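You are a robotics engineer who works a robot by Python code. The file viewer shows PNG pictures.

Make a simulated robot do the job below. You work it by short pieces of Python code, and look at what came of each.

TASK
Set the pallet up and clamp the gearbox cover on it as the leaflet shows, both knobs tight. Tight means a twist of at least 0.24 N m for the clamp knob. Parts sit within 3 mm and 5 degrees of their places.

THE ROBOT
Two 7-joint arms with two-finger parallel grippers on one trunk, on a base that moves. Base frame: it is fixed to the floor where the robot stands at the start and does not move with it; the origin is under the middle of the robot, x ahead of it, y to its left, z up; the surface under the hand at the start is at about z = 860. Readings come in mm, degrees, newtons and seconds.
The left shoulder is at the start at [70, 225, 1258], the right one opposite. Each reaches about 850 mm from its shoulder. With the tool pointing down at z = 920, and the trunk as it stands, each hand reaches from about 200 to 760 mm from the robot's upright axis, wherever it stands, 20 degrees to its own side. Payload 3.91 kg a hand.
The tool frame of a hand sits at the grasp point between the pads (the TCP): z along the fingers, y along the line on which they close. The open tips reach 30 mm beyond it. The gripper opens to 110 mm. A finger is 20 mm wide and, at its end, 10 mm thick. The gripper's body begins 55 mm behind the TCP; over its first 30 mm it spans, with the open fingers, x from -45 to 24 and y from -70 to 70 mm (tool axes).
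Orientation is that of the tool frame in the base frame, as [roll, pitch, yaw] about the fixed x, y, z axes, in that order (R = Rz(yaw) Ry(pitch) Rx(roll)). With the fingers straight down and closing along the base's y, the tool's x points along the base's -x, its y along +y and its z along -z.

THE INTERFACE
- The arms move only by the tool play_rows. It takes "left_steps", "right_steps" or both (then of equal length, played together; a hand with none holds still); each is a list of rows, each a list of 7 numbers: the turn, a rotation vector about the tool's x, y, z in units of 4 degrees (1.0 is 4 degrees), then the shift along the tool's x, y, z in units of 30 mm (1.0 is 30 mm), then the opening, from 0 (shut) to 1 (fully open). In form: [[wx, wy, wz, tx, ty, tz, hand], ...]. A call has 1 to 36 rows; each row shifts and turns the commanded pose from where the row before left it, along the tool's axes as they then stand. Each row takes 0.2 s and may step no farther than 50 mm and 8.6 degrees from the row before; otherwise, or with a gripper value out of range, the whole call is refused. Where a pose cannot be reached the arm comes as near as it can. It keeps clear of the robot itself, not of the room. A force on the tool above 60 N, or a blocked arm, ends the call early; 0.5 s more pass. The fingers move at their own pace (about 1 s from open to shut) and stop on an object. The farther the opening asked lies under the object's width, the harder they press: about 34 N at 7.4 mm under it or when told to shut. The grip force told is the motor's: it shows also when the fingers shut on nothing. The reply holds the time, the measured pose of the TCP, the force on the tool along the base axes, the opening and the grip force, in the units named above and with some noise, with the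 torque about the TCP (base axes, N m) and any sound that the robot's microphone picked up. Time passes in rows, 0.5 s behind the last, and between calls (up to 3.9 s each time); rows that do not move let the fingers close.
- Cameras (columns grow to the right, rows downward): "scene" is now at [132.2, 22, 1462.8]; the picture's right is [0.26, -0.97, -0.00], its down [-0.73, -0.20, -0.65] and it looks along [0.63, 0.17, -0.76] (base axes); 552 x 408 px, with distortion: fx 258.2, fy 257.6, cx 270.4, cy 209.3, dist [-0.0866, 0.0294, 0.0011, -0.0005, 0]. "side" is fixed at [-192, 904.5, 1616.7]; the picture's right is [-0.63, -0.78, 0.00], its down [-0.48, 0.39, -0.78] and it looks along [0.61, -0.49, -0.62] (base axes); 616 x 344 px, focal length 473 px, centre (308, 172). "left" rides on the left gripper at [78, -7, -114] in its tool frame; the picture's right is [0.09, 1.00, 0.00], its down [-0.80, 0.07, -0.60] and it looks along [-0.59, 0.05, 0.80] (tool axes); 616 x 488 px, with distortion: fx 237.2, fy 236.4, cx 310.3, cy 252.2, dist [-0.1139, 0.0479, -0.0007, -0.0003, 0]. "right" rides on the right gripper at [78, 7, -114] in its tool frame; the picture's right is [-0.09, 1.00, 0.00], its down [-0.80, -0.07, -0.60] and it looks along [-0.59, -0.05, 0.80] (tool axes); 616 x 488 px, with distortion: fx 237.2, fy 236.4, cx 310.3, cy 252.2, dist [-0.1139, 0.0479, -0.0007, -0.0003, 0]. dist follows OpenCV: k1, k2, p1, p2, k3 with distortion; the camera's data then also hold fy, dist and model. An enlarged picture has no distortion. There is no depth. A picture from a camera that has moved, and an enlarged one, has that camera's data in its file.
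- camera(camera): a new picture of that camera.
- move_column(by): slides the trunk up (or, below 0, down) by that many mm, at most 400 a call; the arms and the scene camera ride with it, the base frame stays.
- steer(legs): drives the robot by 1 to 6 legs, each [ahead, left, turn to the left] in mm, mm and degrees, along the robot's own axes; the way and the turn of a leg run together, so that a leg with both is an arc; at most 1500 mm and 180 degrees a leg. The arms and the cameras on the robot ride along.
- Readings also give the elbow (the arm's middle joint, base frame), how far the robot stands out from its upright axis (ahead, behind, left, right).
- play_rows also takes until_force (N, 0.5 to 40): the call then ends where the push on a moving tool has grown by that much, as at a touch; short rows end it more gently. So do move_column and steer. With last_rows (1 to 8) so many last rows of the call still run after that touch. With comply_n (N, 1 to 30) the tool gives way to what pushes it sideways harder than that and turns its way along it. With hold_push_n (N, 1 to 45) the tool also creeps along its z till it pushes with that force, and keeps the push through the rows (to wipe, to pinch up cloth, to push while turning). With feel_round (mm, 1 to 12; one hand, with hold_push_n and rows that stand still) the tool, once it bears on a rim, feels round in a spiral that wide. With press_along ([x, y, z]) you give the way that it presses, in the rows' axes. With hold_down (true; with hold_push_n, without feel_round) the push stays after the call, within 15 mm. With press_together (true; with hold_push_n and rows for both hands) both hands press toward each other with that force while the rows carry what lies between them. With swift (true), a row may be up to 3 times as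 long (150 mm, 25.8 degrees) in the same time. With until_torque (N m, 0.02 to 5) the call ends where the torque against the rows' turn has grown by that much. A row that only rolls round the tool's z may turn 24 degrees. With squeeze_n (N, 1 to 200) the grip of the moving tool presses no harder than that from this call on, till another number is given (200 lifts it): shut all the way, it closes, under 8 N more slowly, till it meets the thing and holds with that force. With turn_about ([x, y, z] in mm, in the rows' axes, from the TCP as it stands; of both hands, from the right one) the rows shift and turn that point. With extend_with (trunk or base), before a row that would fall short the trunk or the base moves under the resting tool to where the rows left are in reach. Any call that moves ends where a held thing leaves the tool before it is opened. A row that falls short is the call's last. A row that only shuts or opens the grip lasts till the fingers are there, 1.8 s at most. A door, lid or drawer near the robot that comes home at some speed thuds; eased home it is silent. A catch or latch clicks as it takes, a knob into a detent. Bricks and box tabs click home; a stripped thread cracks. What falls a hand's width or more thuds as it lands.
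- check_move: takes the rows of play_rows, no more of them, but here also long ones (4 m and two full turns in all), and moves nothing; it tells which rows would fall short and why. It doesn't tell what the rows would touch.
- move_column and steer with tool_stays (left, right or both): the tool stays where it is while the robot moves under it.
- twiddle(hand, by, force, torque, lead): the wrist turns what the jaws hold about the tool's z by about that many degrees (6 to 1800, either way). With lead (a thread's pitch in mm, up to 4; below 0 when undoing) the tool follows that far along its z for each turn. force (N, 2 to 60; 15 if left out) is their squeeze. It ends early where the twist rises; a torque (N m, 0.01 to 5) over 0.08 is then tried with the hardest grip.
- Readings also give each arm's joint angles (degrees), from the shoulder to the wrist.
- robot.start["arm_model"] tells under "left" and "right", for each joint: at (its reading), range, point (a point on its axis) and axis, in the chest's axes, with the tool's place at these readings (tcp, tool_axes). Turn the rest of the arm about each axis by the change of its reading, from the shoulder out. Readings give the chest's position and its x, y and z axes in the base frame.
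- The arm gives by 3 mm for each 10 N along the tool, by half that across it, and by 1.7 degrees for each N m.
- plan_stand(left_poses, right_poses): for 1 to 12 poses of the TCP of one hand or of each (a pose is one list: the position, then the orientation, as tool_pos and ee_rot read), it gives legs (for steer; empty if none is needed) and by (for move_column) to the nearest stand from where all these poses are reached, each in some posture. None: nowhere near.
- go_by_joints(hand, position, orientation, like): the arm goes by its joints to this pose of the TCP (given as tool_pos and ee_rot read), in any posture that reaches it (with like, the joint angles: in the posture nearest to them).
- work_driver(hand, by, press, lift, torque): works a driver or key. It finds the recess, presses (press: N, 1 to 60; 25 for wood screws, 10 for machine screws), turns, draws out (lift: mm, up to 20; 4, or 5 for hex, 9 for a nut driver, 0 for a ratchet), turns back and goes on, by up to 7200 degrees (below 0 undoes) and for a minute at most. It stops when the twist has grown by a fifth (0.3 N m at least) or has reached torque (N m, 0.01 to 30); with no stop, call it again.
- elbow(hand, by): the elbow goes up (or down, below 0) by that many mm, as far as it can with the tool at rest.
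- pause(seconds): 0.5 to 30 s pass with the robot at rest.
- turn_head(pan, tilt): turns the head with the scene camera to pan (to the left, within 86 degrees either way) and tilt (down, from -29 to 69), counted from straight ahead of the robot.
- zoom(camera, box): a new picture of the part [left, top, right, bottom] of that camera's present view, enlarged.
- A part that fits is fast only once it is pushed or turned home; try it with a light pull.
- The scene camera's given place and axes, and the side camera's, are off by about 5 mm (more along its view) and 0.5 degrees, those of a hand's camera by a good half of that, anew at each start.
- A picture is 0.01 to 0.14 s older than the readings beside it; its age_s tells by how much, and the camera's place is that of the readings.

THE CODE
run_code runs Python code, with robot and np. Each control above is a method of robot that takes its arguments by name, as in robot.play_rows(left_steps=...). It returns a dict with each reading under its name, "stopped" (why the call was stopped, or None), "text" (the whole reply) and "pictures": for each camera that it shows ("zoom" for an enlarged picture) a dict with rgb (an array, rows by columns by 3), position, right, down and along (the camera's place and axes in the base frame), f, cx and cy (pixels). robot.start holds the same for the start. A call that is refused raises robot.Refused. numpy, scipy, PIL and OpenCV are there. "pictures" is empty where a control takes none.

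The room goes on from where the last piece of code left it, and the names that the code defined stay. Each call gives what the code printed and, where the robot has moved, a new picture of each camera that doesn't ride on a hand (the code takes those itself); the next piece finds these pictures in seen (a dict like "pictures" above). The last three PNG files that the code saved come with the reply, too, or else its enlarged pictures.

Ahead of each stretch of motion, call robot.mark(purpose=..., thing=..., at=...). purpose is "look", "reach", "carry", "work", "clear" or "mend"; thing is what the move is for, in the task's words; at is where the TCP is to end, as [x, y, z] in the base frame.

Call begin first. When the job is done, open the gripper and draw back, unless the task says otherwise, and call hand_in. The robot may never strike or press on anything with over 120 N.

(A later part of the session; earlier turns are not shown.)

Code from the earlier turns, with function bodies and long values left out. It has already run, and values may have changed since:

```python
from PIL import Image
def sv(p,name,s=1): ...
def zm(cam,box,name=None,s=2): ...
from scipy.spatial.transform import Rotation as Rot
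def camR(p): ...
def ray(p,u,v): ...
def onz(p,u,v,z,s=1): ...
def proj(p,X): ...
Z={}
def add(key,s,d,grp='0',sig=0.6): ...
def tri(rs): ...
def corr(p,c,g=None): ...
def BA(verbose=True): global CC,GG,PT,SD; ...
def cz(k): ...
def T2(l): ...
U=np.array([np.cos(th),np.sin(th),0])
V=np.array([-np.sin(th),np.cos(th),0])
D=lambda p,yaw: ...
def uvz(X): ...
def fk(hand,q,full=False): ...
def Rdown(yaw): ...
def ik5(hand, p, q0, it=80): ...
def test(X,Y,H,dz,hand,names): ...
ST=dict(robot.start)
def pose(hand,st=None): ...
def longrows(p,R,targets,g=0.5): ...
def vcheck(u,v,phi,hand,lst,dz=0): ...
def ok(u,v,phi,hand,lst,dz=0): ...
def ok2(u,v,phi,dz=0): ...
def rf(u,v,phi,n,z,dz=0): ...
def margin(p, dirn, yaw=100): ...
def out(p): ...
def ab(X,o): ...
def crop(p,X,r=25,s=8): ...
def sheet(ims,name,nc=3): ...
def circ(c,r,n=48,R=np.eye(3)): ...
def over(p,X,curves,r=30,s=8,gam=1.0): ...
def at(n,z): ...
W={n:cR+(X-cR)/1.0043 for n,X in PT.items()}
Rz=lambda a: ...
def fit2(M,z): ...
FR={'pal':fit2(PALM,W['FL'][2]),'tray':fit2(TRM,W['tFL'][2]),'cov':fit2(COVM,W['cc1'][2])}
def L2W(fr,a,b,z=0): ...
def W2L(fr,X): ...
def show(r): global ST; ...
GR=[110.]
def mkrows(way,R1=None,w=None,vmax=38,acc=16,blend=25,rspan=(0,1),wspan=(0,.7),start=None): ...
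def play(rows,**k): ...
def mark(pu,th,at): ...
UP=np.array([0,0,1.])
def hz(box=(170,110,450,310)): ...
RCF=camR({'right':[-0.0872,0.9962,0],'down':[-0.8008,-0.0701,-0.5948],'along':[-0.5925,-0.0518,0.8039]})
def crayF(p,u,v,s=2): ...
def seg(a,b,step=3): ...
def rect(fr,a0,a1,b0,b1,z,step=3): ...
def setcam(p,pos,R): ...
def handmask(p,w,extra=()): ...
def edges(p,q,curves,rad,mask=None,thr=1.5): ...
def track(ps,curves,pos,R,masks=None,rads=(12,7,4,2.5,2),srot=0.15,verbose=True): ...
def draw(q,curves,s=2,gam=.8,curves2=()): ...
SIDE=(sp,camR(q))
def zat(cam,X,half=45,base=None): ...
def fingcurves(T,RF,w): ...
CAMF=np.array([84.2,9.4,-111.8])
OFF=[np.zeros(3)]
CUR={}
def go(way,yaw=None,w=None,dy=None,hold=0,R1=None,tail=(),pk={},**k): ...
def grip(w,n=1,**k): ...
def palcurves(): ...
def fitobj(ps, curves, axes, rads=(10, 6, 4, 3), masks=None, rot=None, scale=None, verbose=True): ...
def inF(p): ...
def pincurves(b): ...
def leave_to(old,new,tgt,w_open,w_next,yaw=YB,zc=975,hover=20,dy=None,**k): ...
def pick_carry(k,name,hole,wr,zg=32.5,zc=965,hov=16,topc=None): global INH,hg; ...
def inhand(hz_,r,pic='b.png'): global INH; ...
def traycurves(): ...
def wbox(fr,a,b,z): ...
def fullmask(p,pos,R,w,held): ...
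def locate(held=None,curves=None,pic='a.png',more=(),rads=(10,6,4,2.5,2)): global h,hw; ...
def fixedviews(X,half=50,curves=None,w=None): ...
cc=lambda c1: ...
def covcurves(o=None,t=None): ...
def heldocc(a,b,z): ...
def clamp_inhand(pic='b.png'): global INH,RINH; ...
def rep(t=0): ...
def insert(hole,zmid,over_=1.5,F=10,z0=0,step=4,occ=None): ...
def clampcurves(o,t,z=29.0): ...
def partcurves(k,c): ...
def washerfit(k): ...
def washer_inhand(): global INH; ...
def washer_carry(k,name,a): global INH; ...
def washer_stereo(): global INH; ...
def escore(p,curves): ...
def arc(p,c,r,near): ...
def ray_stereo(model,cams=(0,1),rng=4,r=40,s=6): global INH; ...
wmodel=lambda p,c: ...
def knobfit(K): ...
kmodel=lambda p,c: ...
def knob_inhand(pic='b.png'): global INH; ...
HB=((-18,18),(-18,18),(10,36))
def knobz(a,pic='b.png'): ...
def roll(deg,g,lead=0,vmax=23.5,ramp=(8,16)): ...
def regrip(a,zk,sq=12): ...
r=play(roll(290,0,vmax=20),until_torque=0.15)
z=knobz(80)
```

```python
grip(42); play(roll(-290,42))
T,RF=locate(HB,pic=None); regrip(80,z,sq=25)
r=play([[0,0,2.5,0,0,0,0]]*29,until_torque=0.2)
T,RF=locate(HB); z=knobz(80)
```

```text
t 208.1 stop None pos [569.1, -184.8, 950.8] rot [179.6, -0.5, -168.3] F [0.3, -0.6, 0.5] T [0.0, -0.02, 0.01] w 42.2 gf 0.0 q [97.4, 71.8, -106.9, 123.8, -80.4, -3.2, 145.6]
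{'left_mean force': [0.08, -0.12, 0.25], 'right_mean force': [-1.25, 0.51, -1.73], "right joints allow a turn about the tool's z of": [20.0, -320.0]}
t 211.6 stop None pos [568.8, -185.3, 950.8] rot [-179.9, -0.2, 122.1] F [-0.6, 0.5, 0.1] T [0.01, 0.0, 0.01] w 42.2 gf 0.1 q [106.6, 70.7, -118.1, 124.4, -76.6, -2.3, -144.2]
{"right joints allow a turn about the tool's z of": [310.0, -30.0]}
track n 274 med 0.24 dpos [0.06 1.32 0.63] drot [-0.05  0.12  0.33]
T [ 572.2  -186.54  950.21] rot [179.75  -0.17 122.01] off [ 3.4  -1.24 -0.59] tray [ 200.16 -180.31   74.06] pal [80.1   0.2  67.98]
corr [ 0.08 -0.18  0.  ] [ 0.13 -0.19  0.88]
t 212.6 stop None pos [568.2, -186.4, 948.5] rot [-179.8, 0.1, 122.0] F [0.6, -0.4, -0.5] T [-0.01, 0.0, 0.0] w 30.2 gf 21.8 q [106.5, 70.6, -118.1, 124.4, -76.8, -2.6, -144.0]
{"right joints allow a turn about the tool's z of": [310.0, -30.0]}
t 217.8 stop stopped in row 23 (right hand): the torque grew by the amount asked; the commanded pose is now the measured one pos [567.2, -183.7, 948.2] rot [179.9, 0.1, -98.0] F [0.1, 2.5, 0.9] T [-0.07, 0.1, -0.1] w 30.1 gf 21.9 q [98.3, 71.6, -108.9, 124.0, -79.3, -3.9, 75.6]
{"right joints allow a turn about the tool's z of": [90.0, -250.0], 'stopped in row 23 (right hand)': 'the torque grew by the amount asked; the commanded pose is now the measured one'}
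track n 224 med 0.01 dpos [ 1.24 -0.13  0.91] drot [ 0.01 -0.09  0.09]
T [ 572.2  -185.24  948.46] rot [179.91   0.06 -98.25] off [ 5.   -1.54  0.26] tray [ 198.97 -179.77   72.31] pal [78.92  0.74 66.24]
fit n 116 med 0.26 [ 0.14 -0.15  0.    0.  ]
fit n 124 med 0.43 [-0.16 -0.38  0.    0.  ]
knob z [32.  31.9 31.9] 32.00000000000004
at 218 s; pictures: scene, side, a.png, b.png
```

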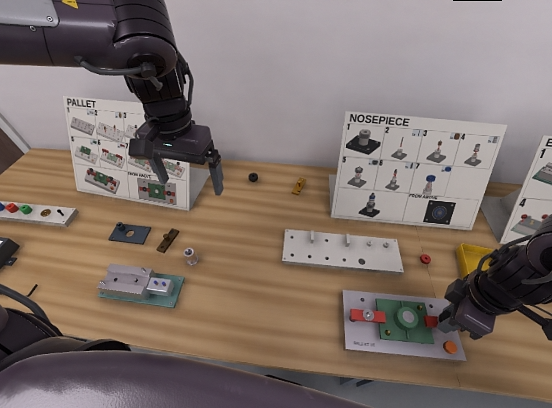

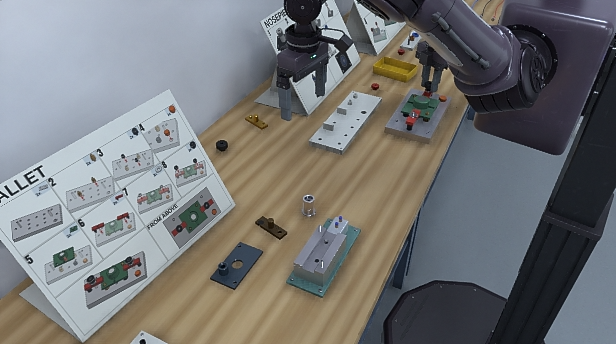

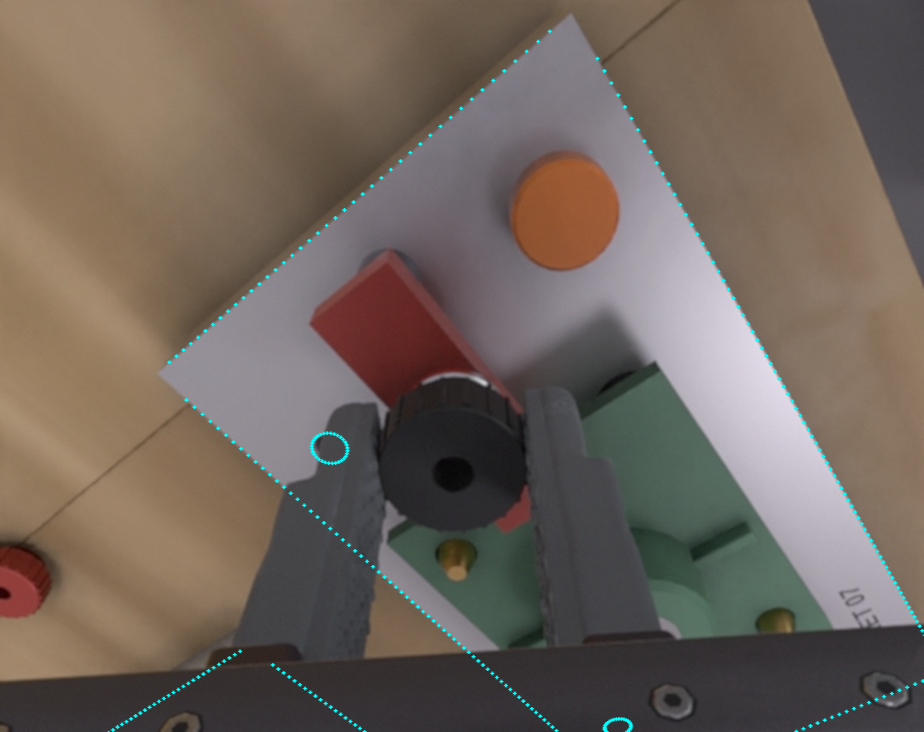

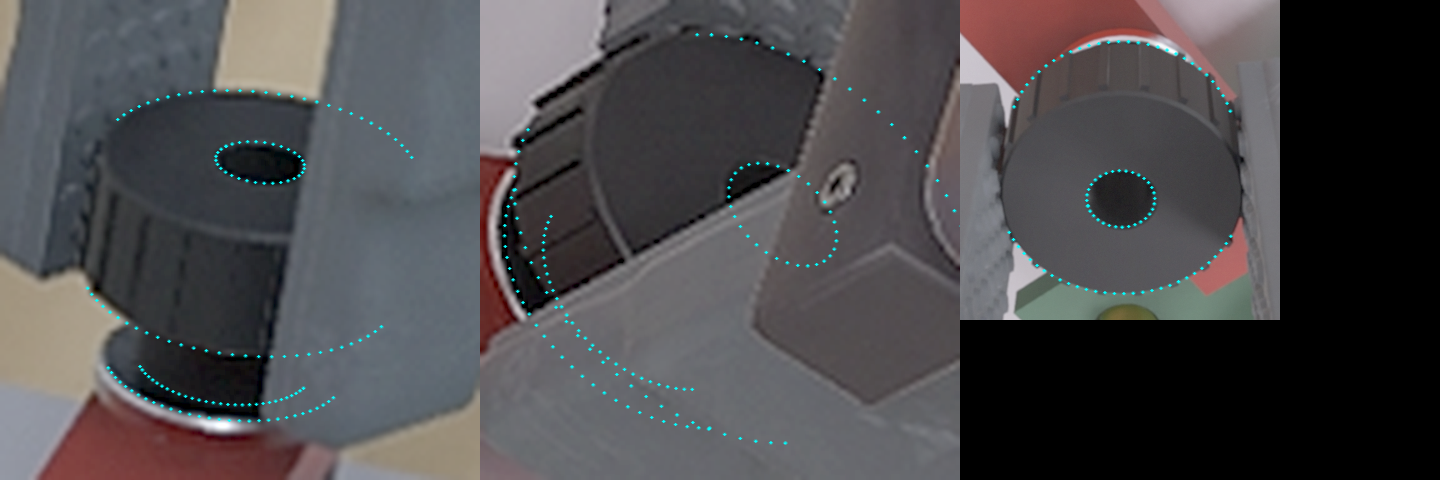

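```python
k0=hz((255,175,365,270))
r=play([[0,0,0,0,0,0,0]]+[[0,0,.25,0,0,0,0]]*3,squeeze_n=200)
k1=hz((255,175,365,270))
gm=lambda p:Image.fromarray((255*(p['rgb']/255.)**.55).astype(np.uint8))
sheet([gm(k0),gm(k1)],'a.png',2)
```

```text
t 218.8 stop None pos [567.2, -183.8, 948.2] rot [179.9, 0.1, -100.0] F [-2.0, 1.7, 0.3] T [-0.05, -0.08, 0.26] w 30.0 gf 33.4 q [98.1, 71.7, -108.7, 124.0, -79.3, -4.0, 77.5]
{"right joints allow a turn about the tool's z of": [90.0, -250.0]}
at 219 s; pictures: scene, side, a.png
```

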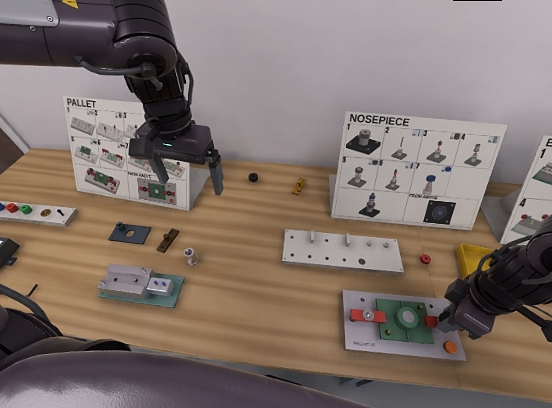

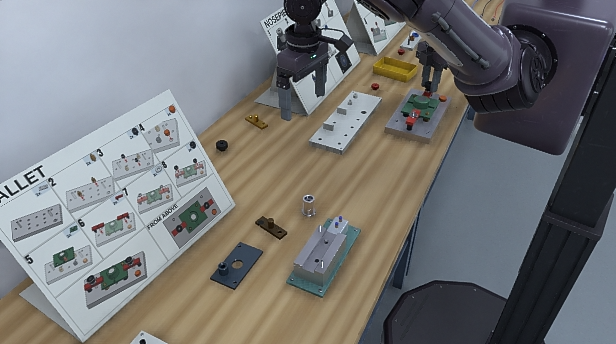

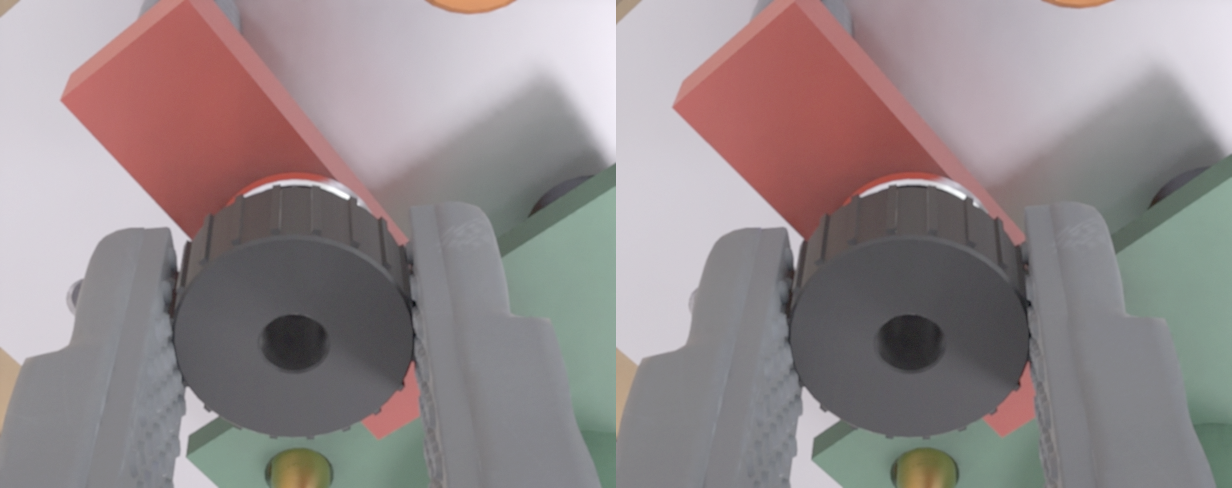

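```python
r=play([[0,0,.25,0,0,0,0]]*3)
k2=hz((255,175,365,270)); sheet([gm(k1),gm(k2)],'a.png',2)
```

```text
t 219.7 stop None pos [567.3, -183.8, 948.2] rot [179.9, 0.1, -103.0] F [-0.6, 0.7, 0.3] T [0.0, -0.04, 0.29] w 30.0 gf 33.4 q [97.9, 71.7, -108.4, 124.0, -79.3, -4.1, 80.5]
{"right joints allow a turn about the tool's z of": [90.0, -250.0]}
at 220 s; pictures: scene, side, a.png
```

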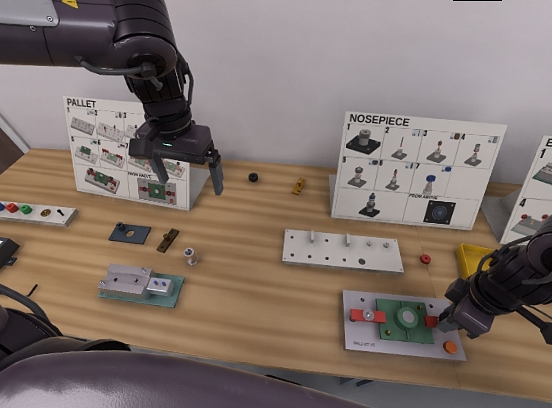

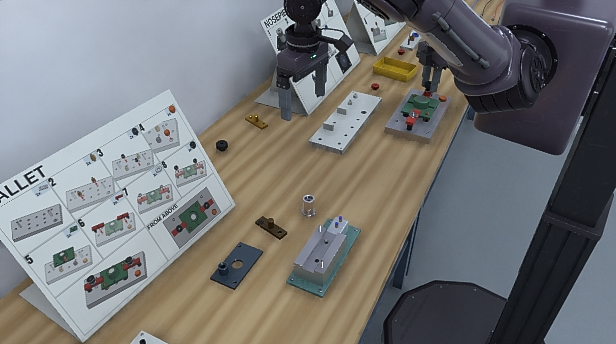

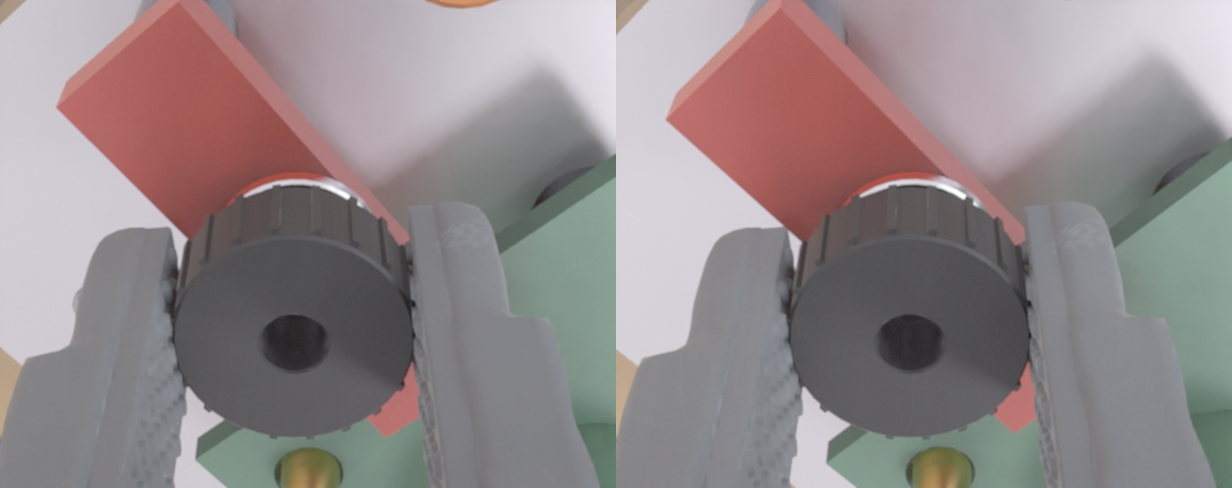

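```python
r=play([[0,0,.5,0,0,0,0]]*4)
k3=hz((255,175,365,270)); sheet([gm(k2),gm(k3)],'a.png',2)
T,RF=locate(HB,pic=None)
sv(zm('side',[440,120,616,344]),'b.png',2); Z['side_col']=zm('side',[440,120,616,344])
pw=zat('scene',W['K2'],90); sv(pw,'c.png',2)
```

```text
t 220.8 stop None pos [567.4, -183.9, 948.2] rot [179.9, 0.1, -110.8] F [-1.2, 1.6, -0.1] T [0.02, -0.06, 0.34] w 30.3 gf 33.3 q [97.3, 71.9, -107.7, 124.0, -79.5, -4.2, 88.2]
{"right joints allow a turn about the tool's z of": [80.0, -260.0]}
track n 231 med 0.01 dpos [-0.04  0.26 -0.02] drot [ 0.   -0.06  0.06]
T [ 572.5  -185.26  948.44] rot [ 179.9     0.1  -110.92] off [ 5.1  -1.36  0.24] tray [ 199.12 -179.5    72.29] pal [79.06  1.01 66.21]
at 221 s; pictures: scene, side, a.png, b.png, c.png
```

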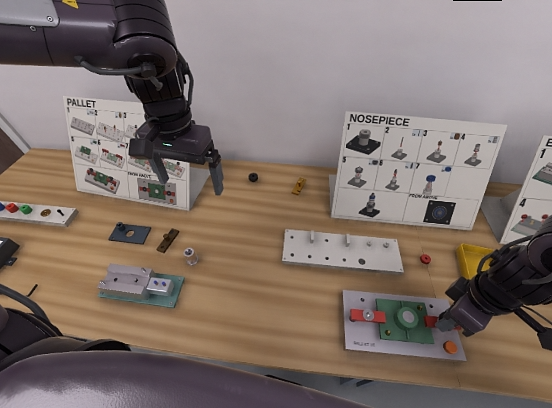

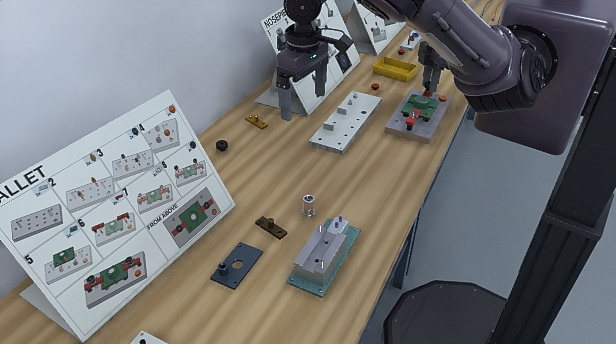

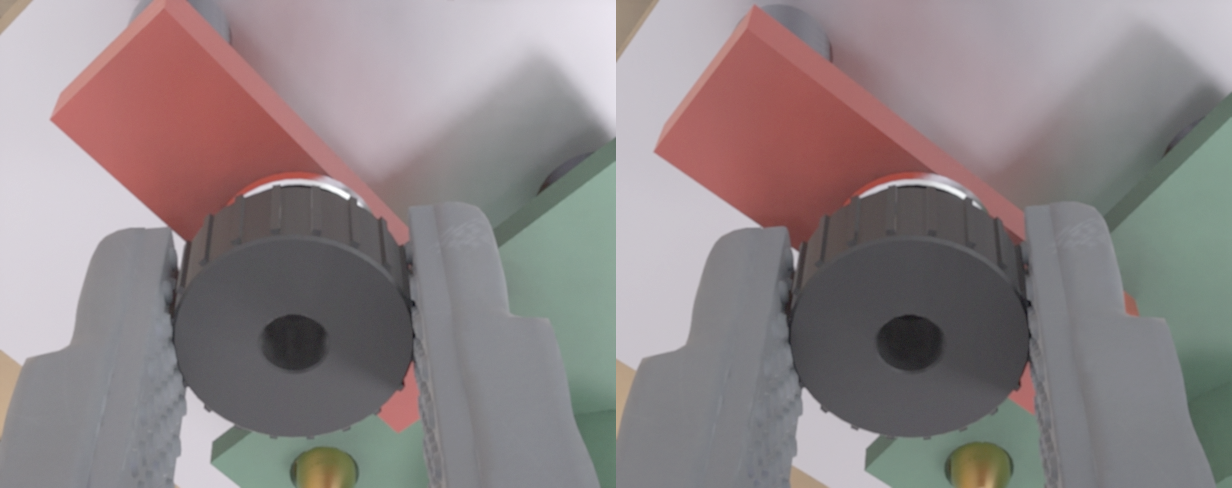

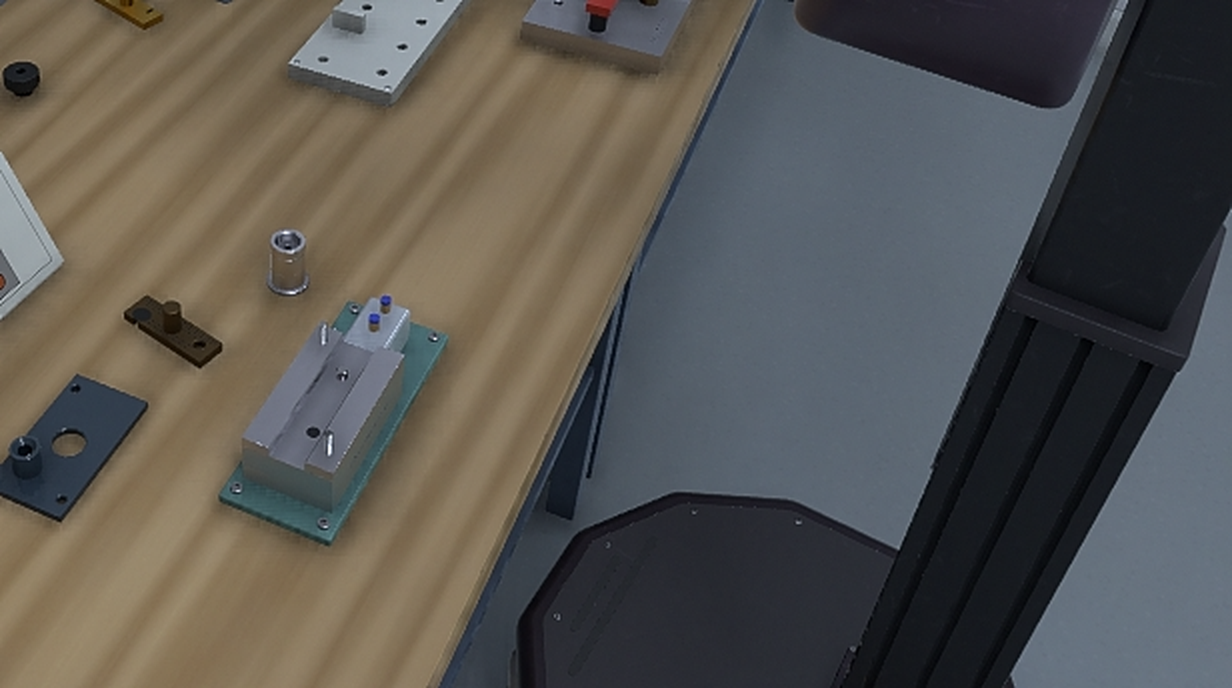

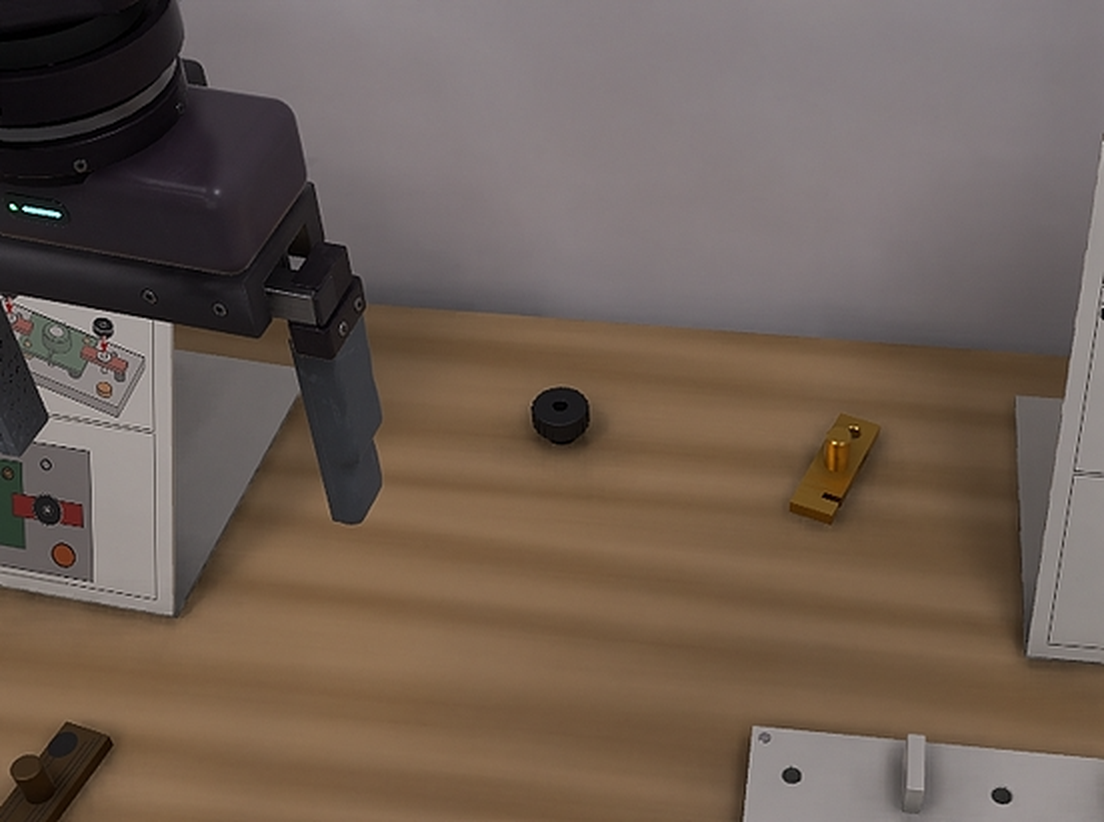

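```python
def rfray(p,u,v,s,base):
    o,d=ray(setcam(p,*SIDE),(u+.5)/s-.5,(v+.5)/s-.5); R=Rz(base[2]).T; return R@(o-[base[0],base[1],0]),R@d
b1=ST['robot x, y, heading']; b0=[0,1,0]
print('base screw',tri([rfray(Z['side_floor'],645,661,2,b0),rfray(Z['side_col'],557,617,2,b1)]),tri([rfray(Z['side_floor'],721,600,2,b0),rfray(Z['side_col'],608,545,2,b1)]))
print('chest corner',tri([rfray(Z['side_floor'],940,45,2,b0),rfray(Z['side_col'],797,22,2,b1)]),tri([rfray(Z['side_floor'],1215,188,2,b0),rfray(Z['side_col'],1055,108,2,b1)]))
print('wall',uvz(onz(pw,700,329,860,2)),'leaflets',uvz(onz(pw,175,613,860,2)),uvz(onz(pw,300,395,860,2)),uvz(onz(pw,1028,657,860,2)))
print(uvz(np.array([b1[0],b1[1],0])),b1[2]-24.5)
K2=np.array([*W['K2'][:2],860.2]); tgt=K2+UP*35
nb=U*190+V*90; bp=np.array([b1[0],b1[1],0]); eq=bp+Rz(-30.4)@(tgt-nb); T=CUR['T']
rows=mkrows([T+UP*40,eq+UP*60,eq],(180,Rdown(69)),48,rspan=(.1,.85),start=(T,CUR['R'])); print(len(rows),eq,robot.check_move(right_steps=rows+[[0,0,0,*map(float,Rdown(69).T@[.5,0,0]),.4]])['text'])
```

```text
base screw [223.53  48.02 256.51] [217.11 -62.43 265.49]
chest corner [ 123.51  111.21 1092.16] [ -37.79  104.5  1085.19]
wall [976.19   4.73 860.  ] leaflets [723.25 249.42 860.  ] [891.33 229.67 860.  ] [ 744.3  -183.83  860.  ]
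[119.86 -61.33   0.  ] -8.399999999999999
29 [813.73 -94.99 895.2 ] every row is in reach
at 221 s; pictures: scene, side
```

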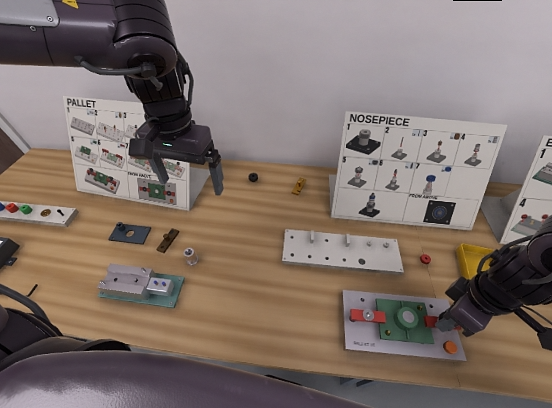

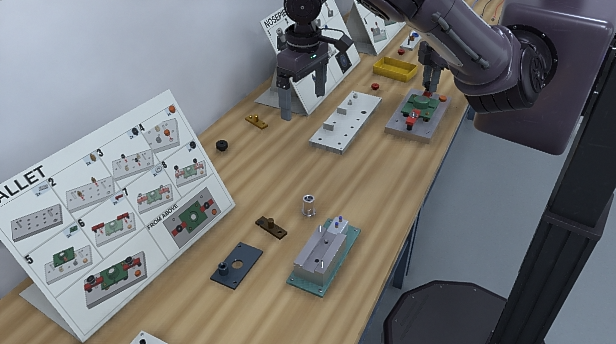

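```python
def leg_to(X,Y,H):
    x,y,h0=ST['robot x, y, heading']; th=H-h0; d=Rz(h0+th/2).T@[X-x,Y-y,0]/np.sinc(th/360); return [float(d[0]),float(d[1]),float(th)]
nb=U*116+V*35; leg=leg_to(nb[0],nb[1],72.5); print(leg)
eq=bp+Rz(-leg[2])@(tgt-nb)
rows=mkrows([T+UP*40,eq+UP*60,eq],(163,Rdown(52)),48,rspan=(.1,.85),start=(T,CUR['R'])); chk=robot.check_move(right_steps=rows+[[0,0,0,*map(float,Rdown(52).T@[.5,0,0]),.4]])['text']; print(len(rows),eq,chk)
assert 'every row' in chk
mark('clear','first clamp knob',T+UP*40); grip(44); go([T+UP*40],w=48,acc=14)
sv(zat('side',FR['pal'][0],50),'c.png',2)
mark('reach','second clamp knob',tgt)
r=robot.steer(legs=[leg]); show(r); print(r['robot x, y, heading'],nb)
p0,R0=pose('right'); OFF[0]=np.array([4.3,-.7,.3]); CUR.update(T=p0+OFF[0],R=R0); print(uvz(CUR['T']))
```

```text
[30.20236233295863, 95.75944186272028, 56.4]
26 [ 797.91 -376.15  895.2 ] every row is in reach
t 221.6 stop None pos [568.9, -186.1, 948.0] rot [179.8, 0.1, -111.4] F [0.7, 0.5, -0.1] T [-0.01, -0.04, 0.04] w 43.8 gf 0.1 q [97.3, 71.9, -107.7, 124.0, -79.6, -4.1, 88.7]
{'left_mean force': [0.13, 0.44, 0.08], 'right_mean force': [-0.21, 0.63, -0.34], "right joints allow a turn about the tool's z of": [80.0, -260.0]}
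t 222.9 stop None pos [569.5, -185.9, 989.7] rot [179.7, 0.1, -111.4] F [-0.7, -0.6, 0.0] T [0.0, 0.01, 0.02] w 48.1 gf 0.1 q [112.2, 71.7, -115.7, 126.5, -82.1, 2.9, 90.8]
{"right joints allow a turn about the tool's z of": [80.0, -260.0]}
t 225.9 stop None pos [479.2, 345.1, 989.0] rot [179.7, 0.1, -54.4] F [-0.7, -0.1, 0.5] T [0.0, -0.01, 0.0] w 48.1 gf 0.1 q [112.2, 71.7, -115.7, 126.5, -82.1, 2.9, 90.8]
[90.6, 80.2, 72.8] [91.04 79.95  0.  ]
[582.79 112.89 989.3 ]
at 226 s; pictures: scene, side, c.png
```

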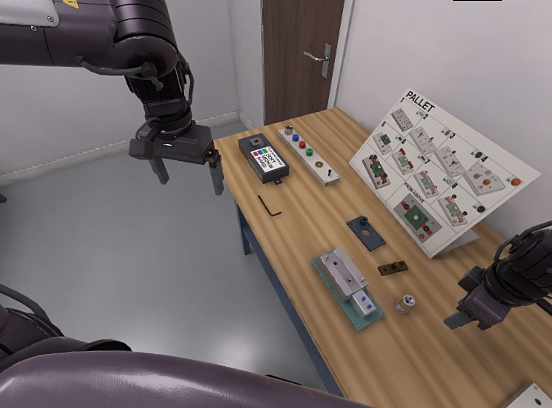

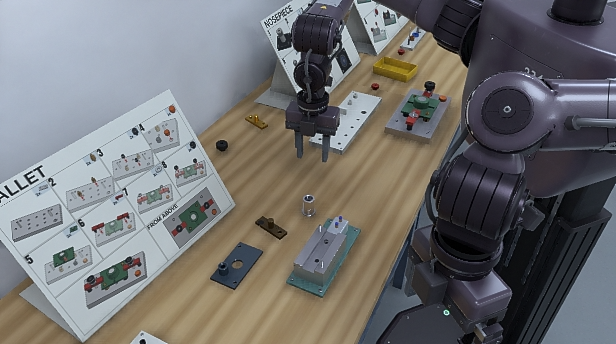

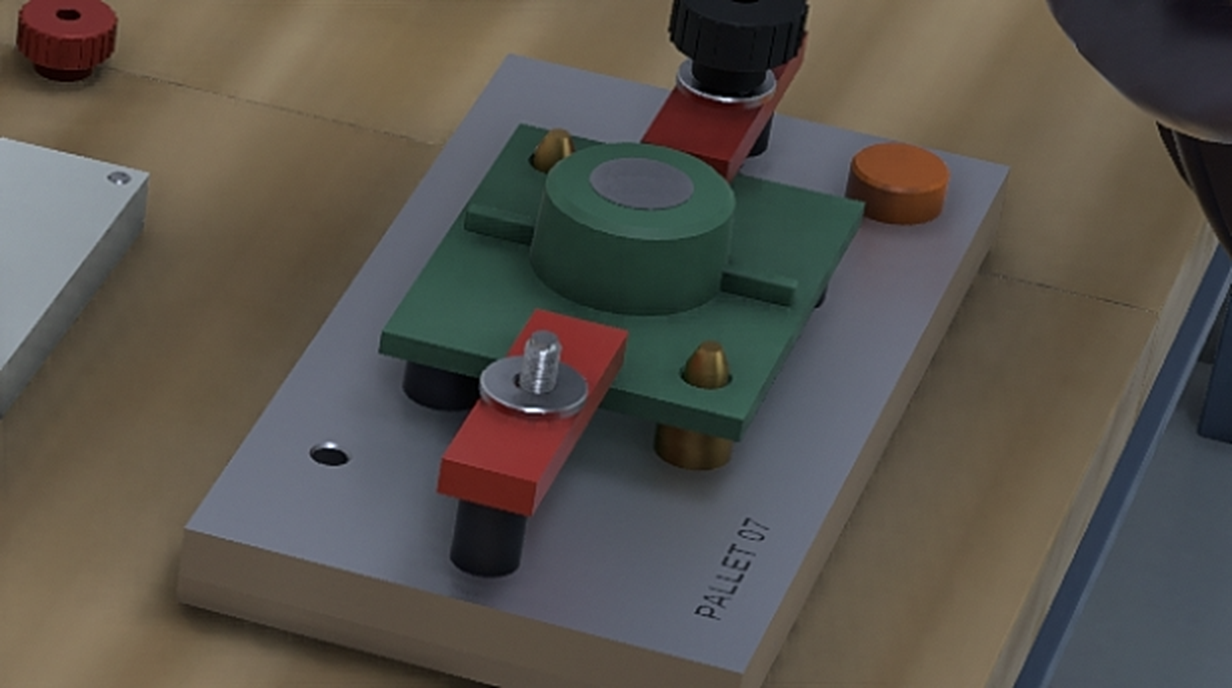

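```python
way=[tgt+UP*62,tgt+UP*26]
rows=mkrows(way,(165,Rdown(110.6)),48,rspan=(0,.88),acc=14,start=(CUR['T'],CUR['R'])); chk=robot.check_move(right_steps=rows)['text']; print(len(rows),chk)
# envelope of hand and camera along the way
p,R=CUR['T'].copy(),CUR['R'].copy(); env=[]
HP=np.array([[x,y,-100] for x in(-45,24) for y in(-72,72)]+[[112,-15,-120],[112,32,-120],[-80,-20,-110],[-80,20,-110]])
for w in rows:
    p=p+R@np.array(w[3:6])*30; R=R@Rot.from_rotvec(np.array(w[:3])*4,degrees=True).as_matrix(); env+=[uvz(p+R@x) for x in HP]
env=np.array(env); print(env.min(0),env.max(0))
assert 'every row' in chk and env[:,0].max()<960 and env[:,1].max()<215
go(way,110.6,48,dy=165,rspan=(0,.88),acc=14)
def dead():
    p0,R0=pose('right'); hh=hz(); R=camR(hh); RF=R@RCF.T; T=p0+OFF[0]; CUR.update(T=T,R=RF,cam=(T+RF@CAMF,R)); return T,RF
T,RF=dead(); K2m=knobfit(K2); print(K2m-K2,T-K2m)
ps=zat('side',T-UP*30,50); draw(ps,kmodel(ps,K2),2,curves2=fingcurves(T-(K2m-K2),RF,48)).save('a.png')
```

```text
23 every row is in reach
[ 502.16  -10.78 1021.2 ] [ 948.83  194.78 1109.09]
t 231.5 stop None pos [760.9, 428.5, 922.3] rot [180.0, 0.1, 110.3] F [-0.1, 0.1, -0.6] T [0.02, -0.02, 0.01] w 48.1 gf 0.0 q [97.9, 53.9, -125.9, 52.5, -68.5, 21.2, -126.3]
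{"right joints allow a turn about the tool's z of": [310.0, -50.0]}
fit n 53 med 0.4 [0.37 0.04 0.   0.21]
[ 0.19 -0.32  0.  ] [-1.38  0.38 62.4 ]
at 232 s; pictures: scene, side, b.png, a.png
```

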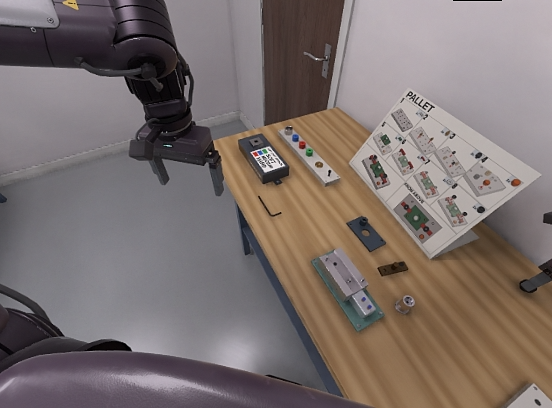

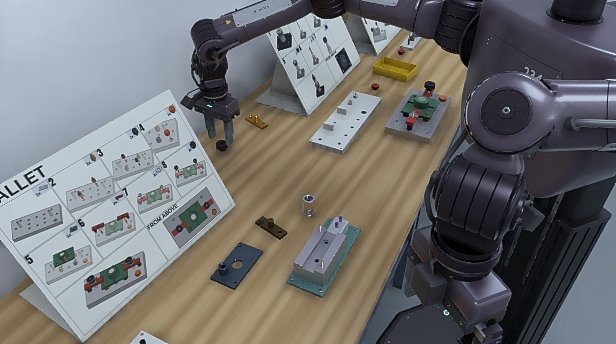

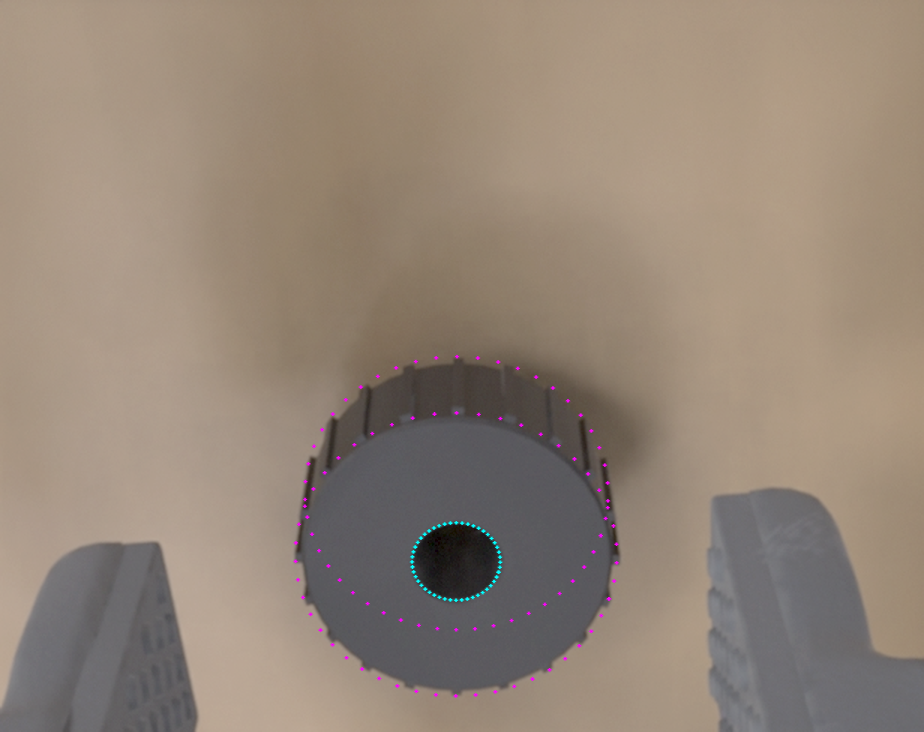

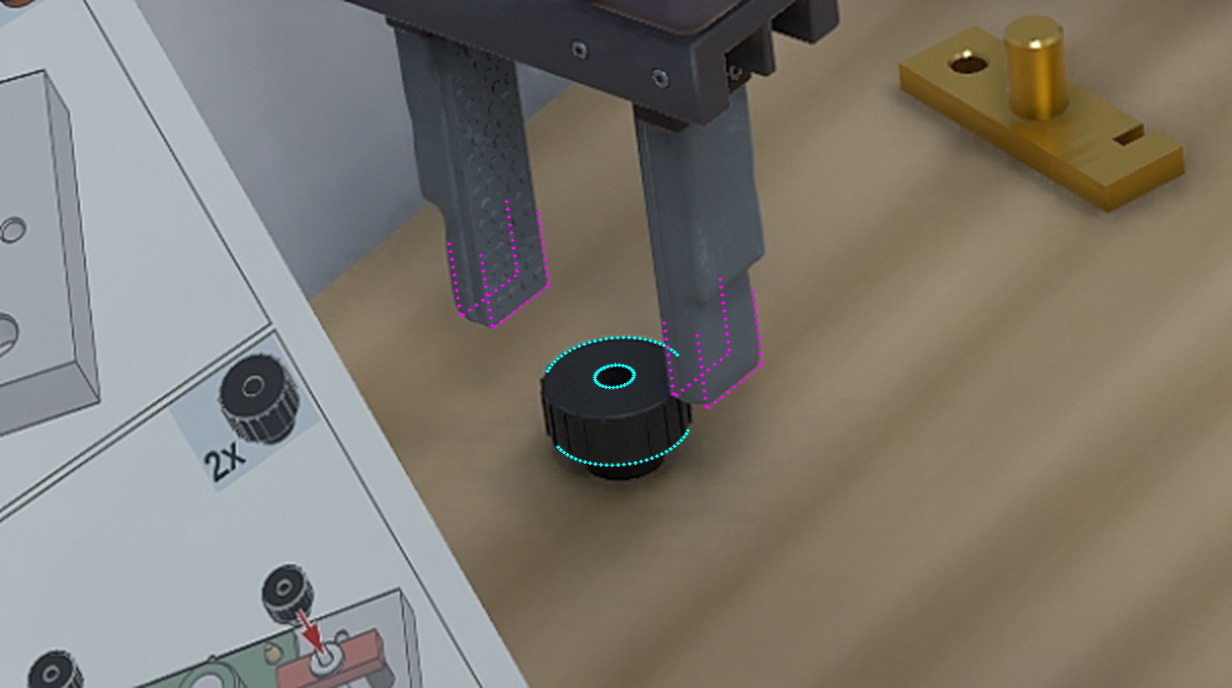

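```python
tgt=K2m+UP*34.7
go([tgt+UP*14,tgt],acc=8); grip(0)
T,RF=dead(); INH=np.array([0,0,T[2]-860.2]); knob_inhand()
assert 26<ST['right_width']<33 and abs(INH[0])<2
dst=L2W('pal',-80,0,37)+UP*INH[2]
bp=np.array([*ST['robot x, y, heading'][:2],0]); pre=bp+Rz(53)@(dst-OFF[0]-bp)+OFF[0]; pre[2]=982
way=[T+UP*60,pre]
rows=mkrows(way,(95,Rdown(205.5)),0,rspan=(.2,1),acc=12,blend=30,start=(T,RF)); chk=robot.check_move(right_steps=rows)['text']; print(len(rows),uvz(pre),chk)
assert 'every row' in chk
mark('carry','second clamp knob',dst)
go(way,205.5,dy=95,rspan=(.2,1),acc=12,blend=30)
r=robot.steer(legs=[[0,0,-53]]); show(r); print(r['robot x, y, heading'])
locate(HB,pic='c.png'); knob_inhand(); ray_stereo(kmodel,cams=(0,),r=48,s=5,rng=3)
```

```text
t 232.7 stop None pos [762.7, 426.5, 893.5] rot [-179.9, 0.1, 110.3] F [0.0, -0.2, 0.8] T [-0.01, -0.01, 0.01] w 48.1 gf 0.0 q [93.5, 52.7, -125.6, 50.1, -64.9, 22.0, -125.7]
{"right joints allow a turn about the tool's z of": [320.0, -50.0]}
t 233.9 stop None pos [762.9, 427.0, 893.2] rot [179.9, 0.0, 110.5] F [-0.5, -0.3, 0.4] T [0.01, -0.01, 0.0] w 30.2 gf 34.2 q [93.5, 52.9, -125.5, 50.5, -64.7, 21.5, -125.6]
{'left_mean force': [-0.24, 0.15, -0.04], 'right_mean force': [0.13, -0.09, 0.17], "right joints allow a turn about the tool's z of": [320.0, -50.0]}
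fit n 51 med 0.14 [0.44 0.02 0.   0.19]
INH [ 0.44  0.02 33.3 ] part at [-397.87  431.06  -22.03]
15 [538.01 123.37 982.  ] every row is in reach
t 237.4 stop None pos [432.6, 336.8, 984.3] rot [179.9, 0.1, -154.2] F [0.4, 0.5, -0.9] T [-0.03, -0.02, 0.01] w 30.2 gf 34.6 q [117.0, 65.3, -122.6, 133.1, -76.8, 2.5, -158.0]
{"right joints allow a turn about the tool's z of": [330.0, -10.0]}
t 240.0 stop None pos [501.5, -41.1, 983.0] rot [179.8, 0.0, 152.5] F [-1.1, -0.2, -0.1] T [0.03, 0.0, 0.04] w 30.2 gf 34.4 q [117.0, 65.4, -122.6, 133.1, -76.7, 2.4, -158.0]
[91.2, 81.1, 19.8]
track n 651 med 0.24 dpos [0.52 1.42 0.87] drot [-0.2  -0.22  0.02]
T [506.12 -41.05 984.33] rot [180.     0.09 152.29] off [4.62 0.05 1.33] tray [  40.36 -180.22  108.18] pal [-79.69   0.1  102.1 ]
fit n 53 med 0.21 [ 0.26  0.1   0.   -0.05]
INH [ 0.7   0.12 33.3 ] part at [-80.28  -0.2   68.8 ]
fit n 160 med 0.45 [0.29 0.06 0.   0.  ]
fit n 89 med 0.25 [-0.82 -0.69  0.    0.  ]
best [-1.1 -0.9]
[ 0.16  0.06 34.25] [-79.81   0.09  67.85]
at 240 s; pictures: scene, side, c.png, b.png, a.png
```

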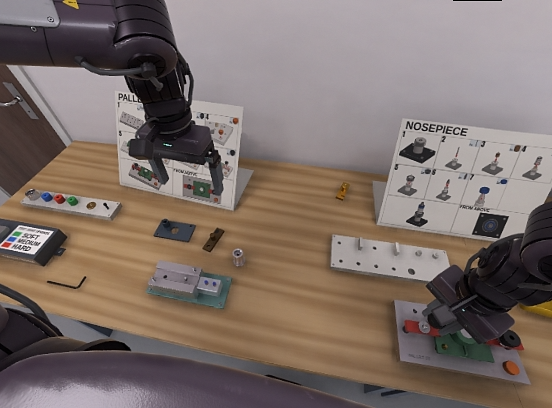

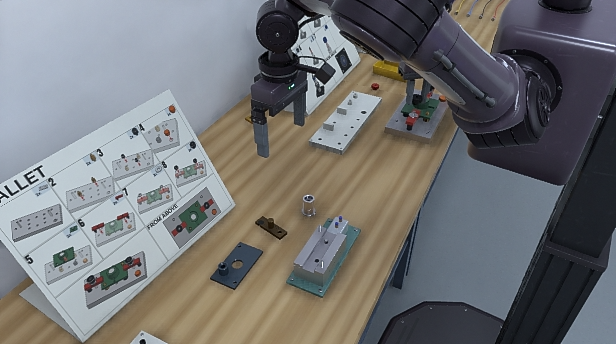

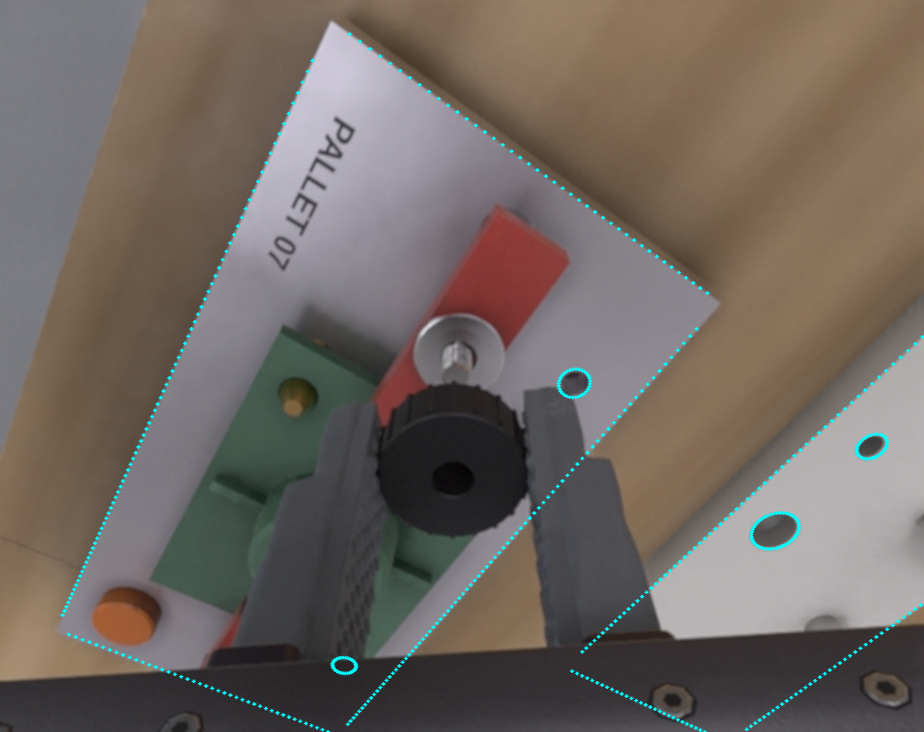

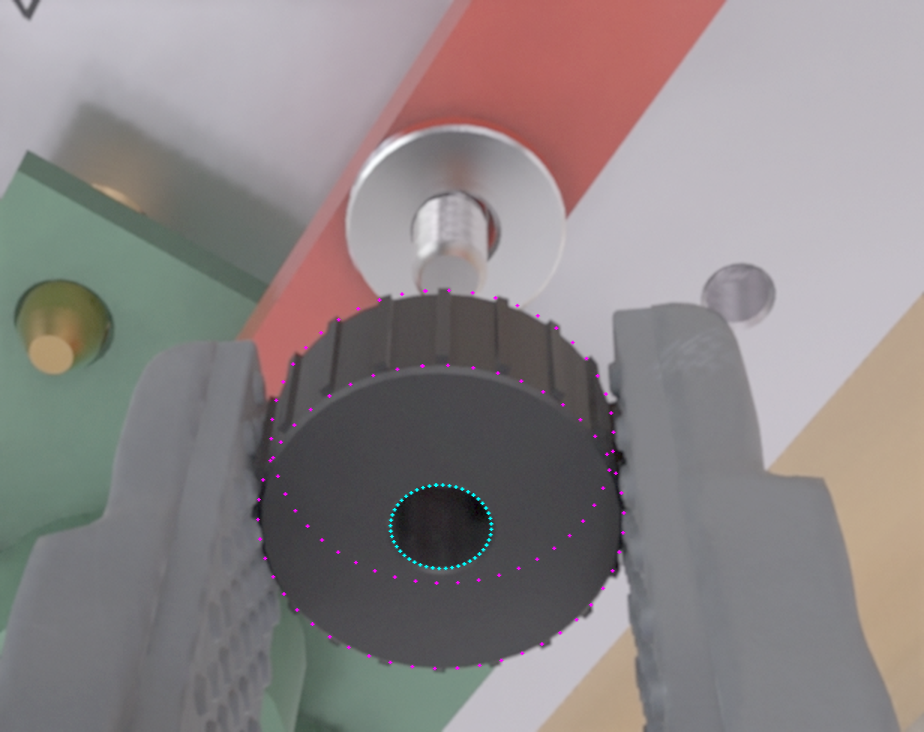

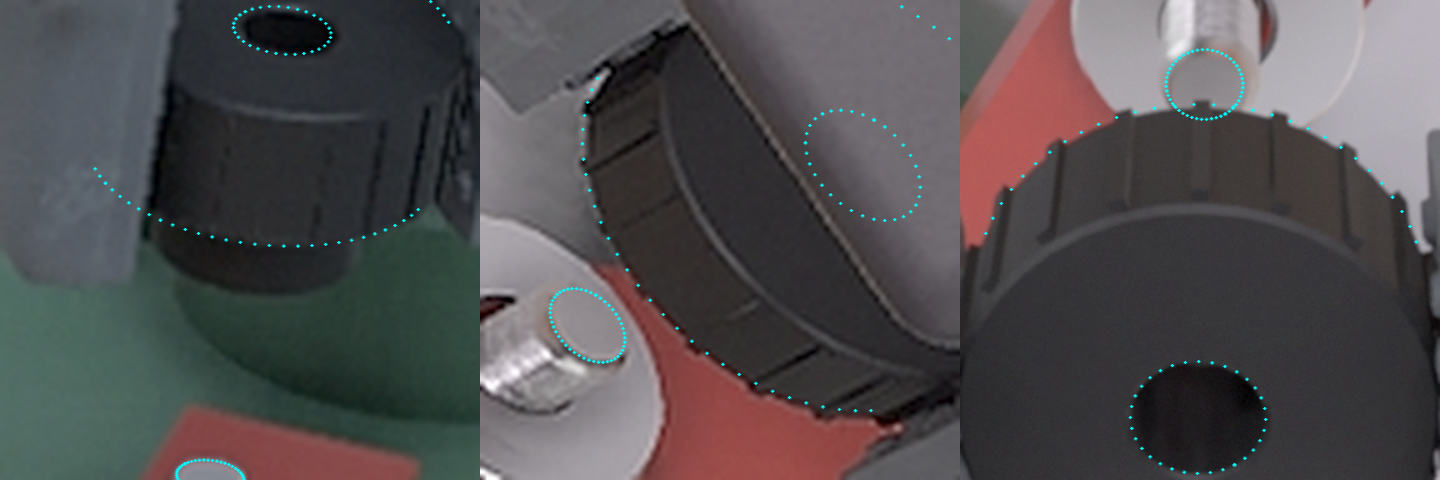

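```python
INH=np.array([0.3,0.08,34.0])
dst=L2W('pal',-80,0,44)-CUR['R']@INH
go([dst+UP*5.5],acc=8); T,RF=locate(HB,pic=None); print(W2L('pal',T+RF@INH))
e=insert((-80,0),2.5,over_=9,F=5,z0=44,step=2.5); z=knobz(-80)
```

```text
t 241.8 stop None pos [501.4, -39.8, 964.9] rot [179.9, 0.0, 152.5] F [-0.2, 0.5, -0.3] T [0.01, 0.0, -0.01] w 30.2 gf 33.9 q [114.0, 65.0, -123.9, 131.8, -74.4, -0.7, -159.0]
{"right joints allow a turn about the tool's z of": [330.0, -10.0]}
track n 520 med 0.24 dpos [ 0.42 -1.6  -1.02] drot [-0.05 -0.16  0.03]
T [506.39 -41.8  965.36] rot [179.96   0.1  152.3 ] off [ 4.99 -2.    0.46] tray [  41.16 -180.29   89.21] pal [-78.9    0.04  83.13]
[-79.15  -0.03  49.13]
t 243.7 stop stopped in row 7 (right hand): the force on the tool changed by as much as was asked; the commanded pose now lies on the row's line, as far along as the tool got pos [502.6, -39.3, 952.8] rot [-180.0, 0.1, 152.5] F [1.0, -1.2, -0.9] T [-0.08, 0.01, 0.02] w 30.2 gf 34.6 q [112.0, 64.2, -124.5, 131.0, -72.9, -2.5, -159.2]
{"right joints allow a turn about the tool's z of": [330.0, -10.0], 'stopped in row 7 (right hand)': "the force on the tool changed by as much as was asked; the commanded pose now lies on the row's line, as far along as the tool got"}
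track n 423 med 0.24 dpos [-1.26  0.72 -0.56] drot [-0.09 -0.14  0.1 ]
T [506.31 -41.06 952.89] rot [-179.98    0.23  152.23] off [ 3.71 -1.76  0.09] tray [  40.45 -180.05   76.74] pal [-79.6    0.28  70.66]
part at [-79.77   0.24  36.66]
fit n 198 med 0.28 [0.35 0.25 0.   0.  ]
fit n 100 med 0.23 [-0.89 -0.47  0.    0.  ]
knob z [37.2 30.1 37.1] 37.20000000000012
at 244 s; pictures: scene, side, a.png, b.png
```

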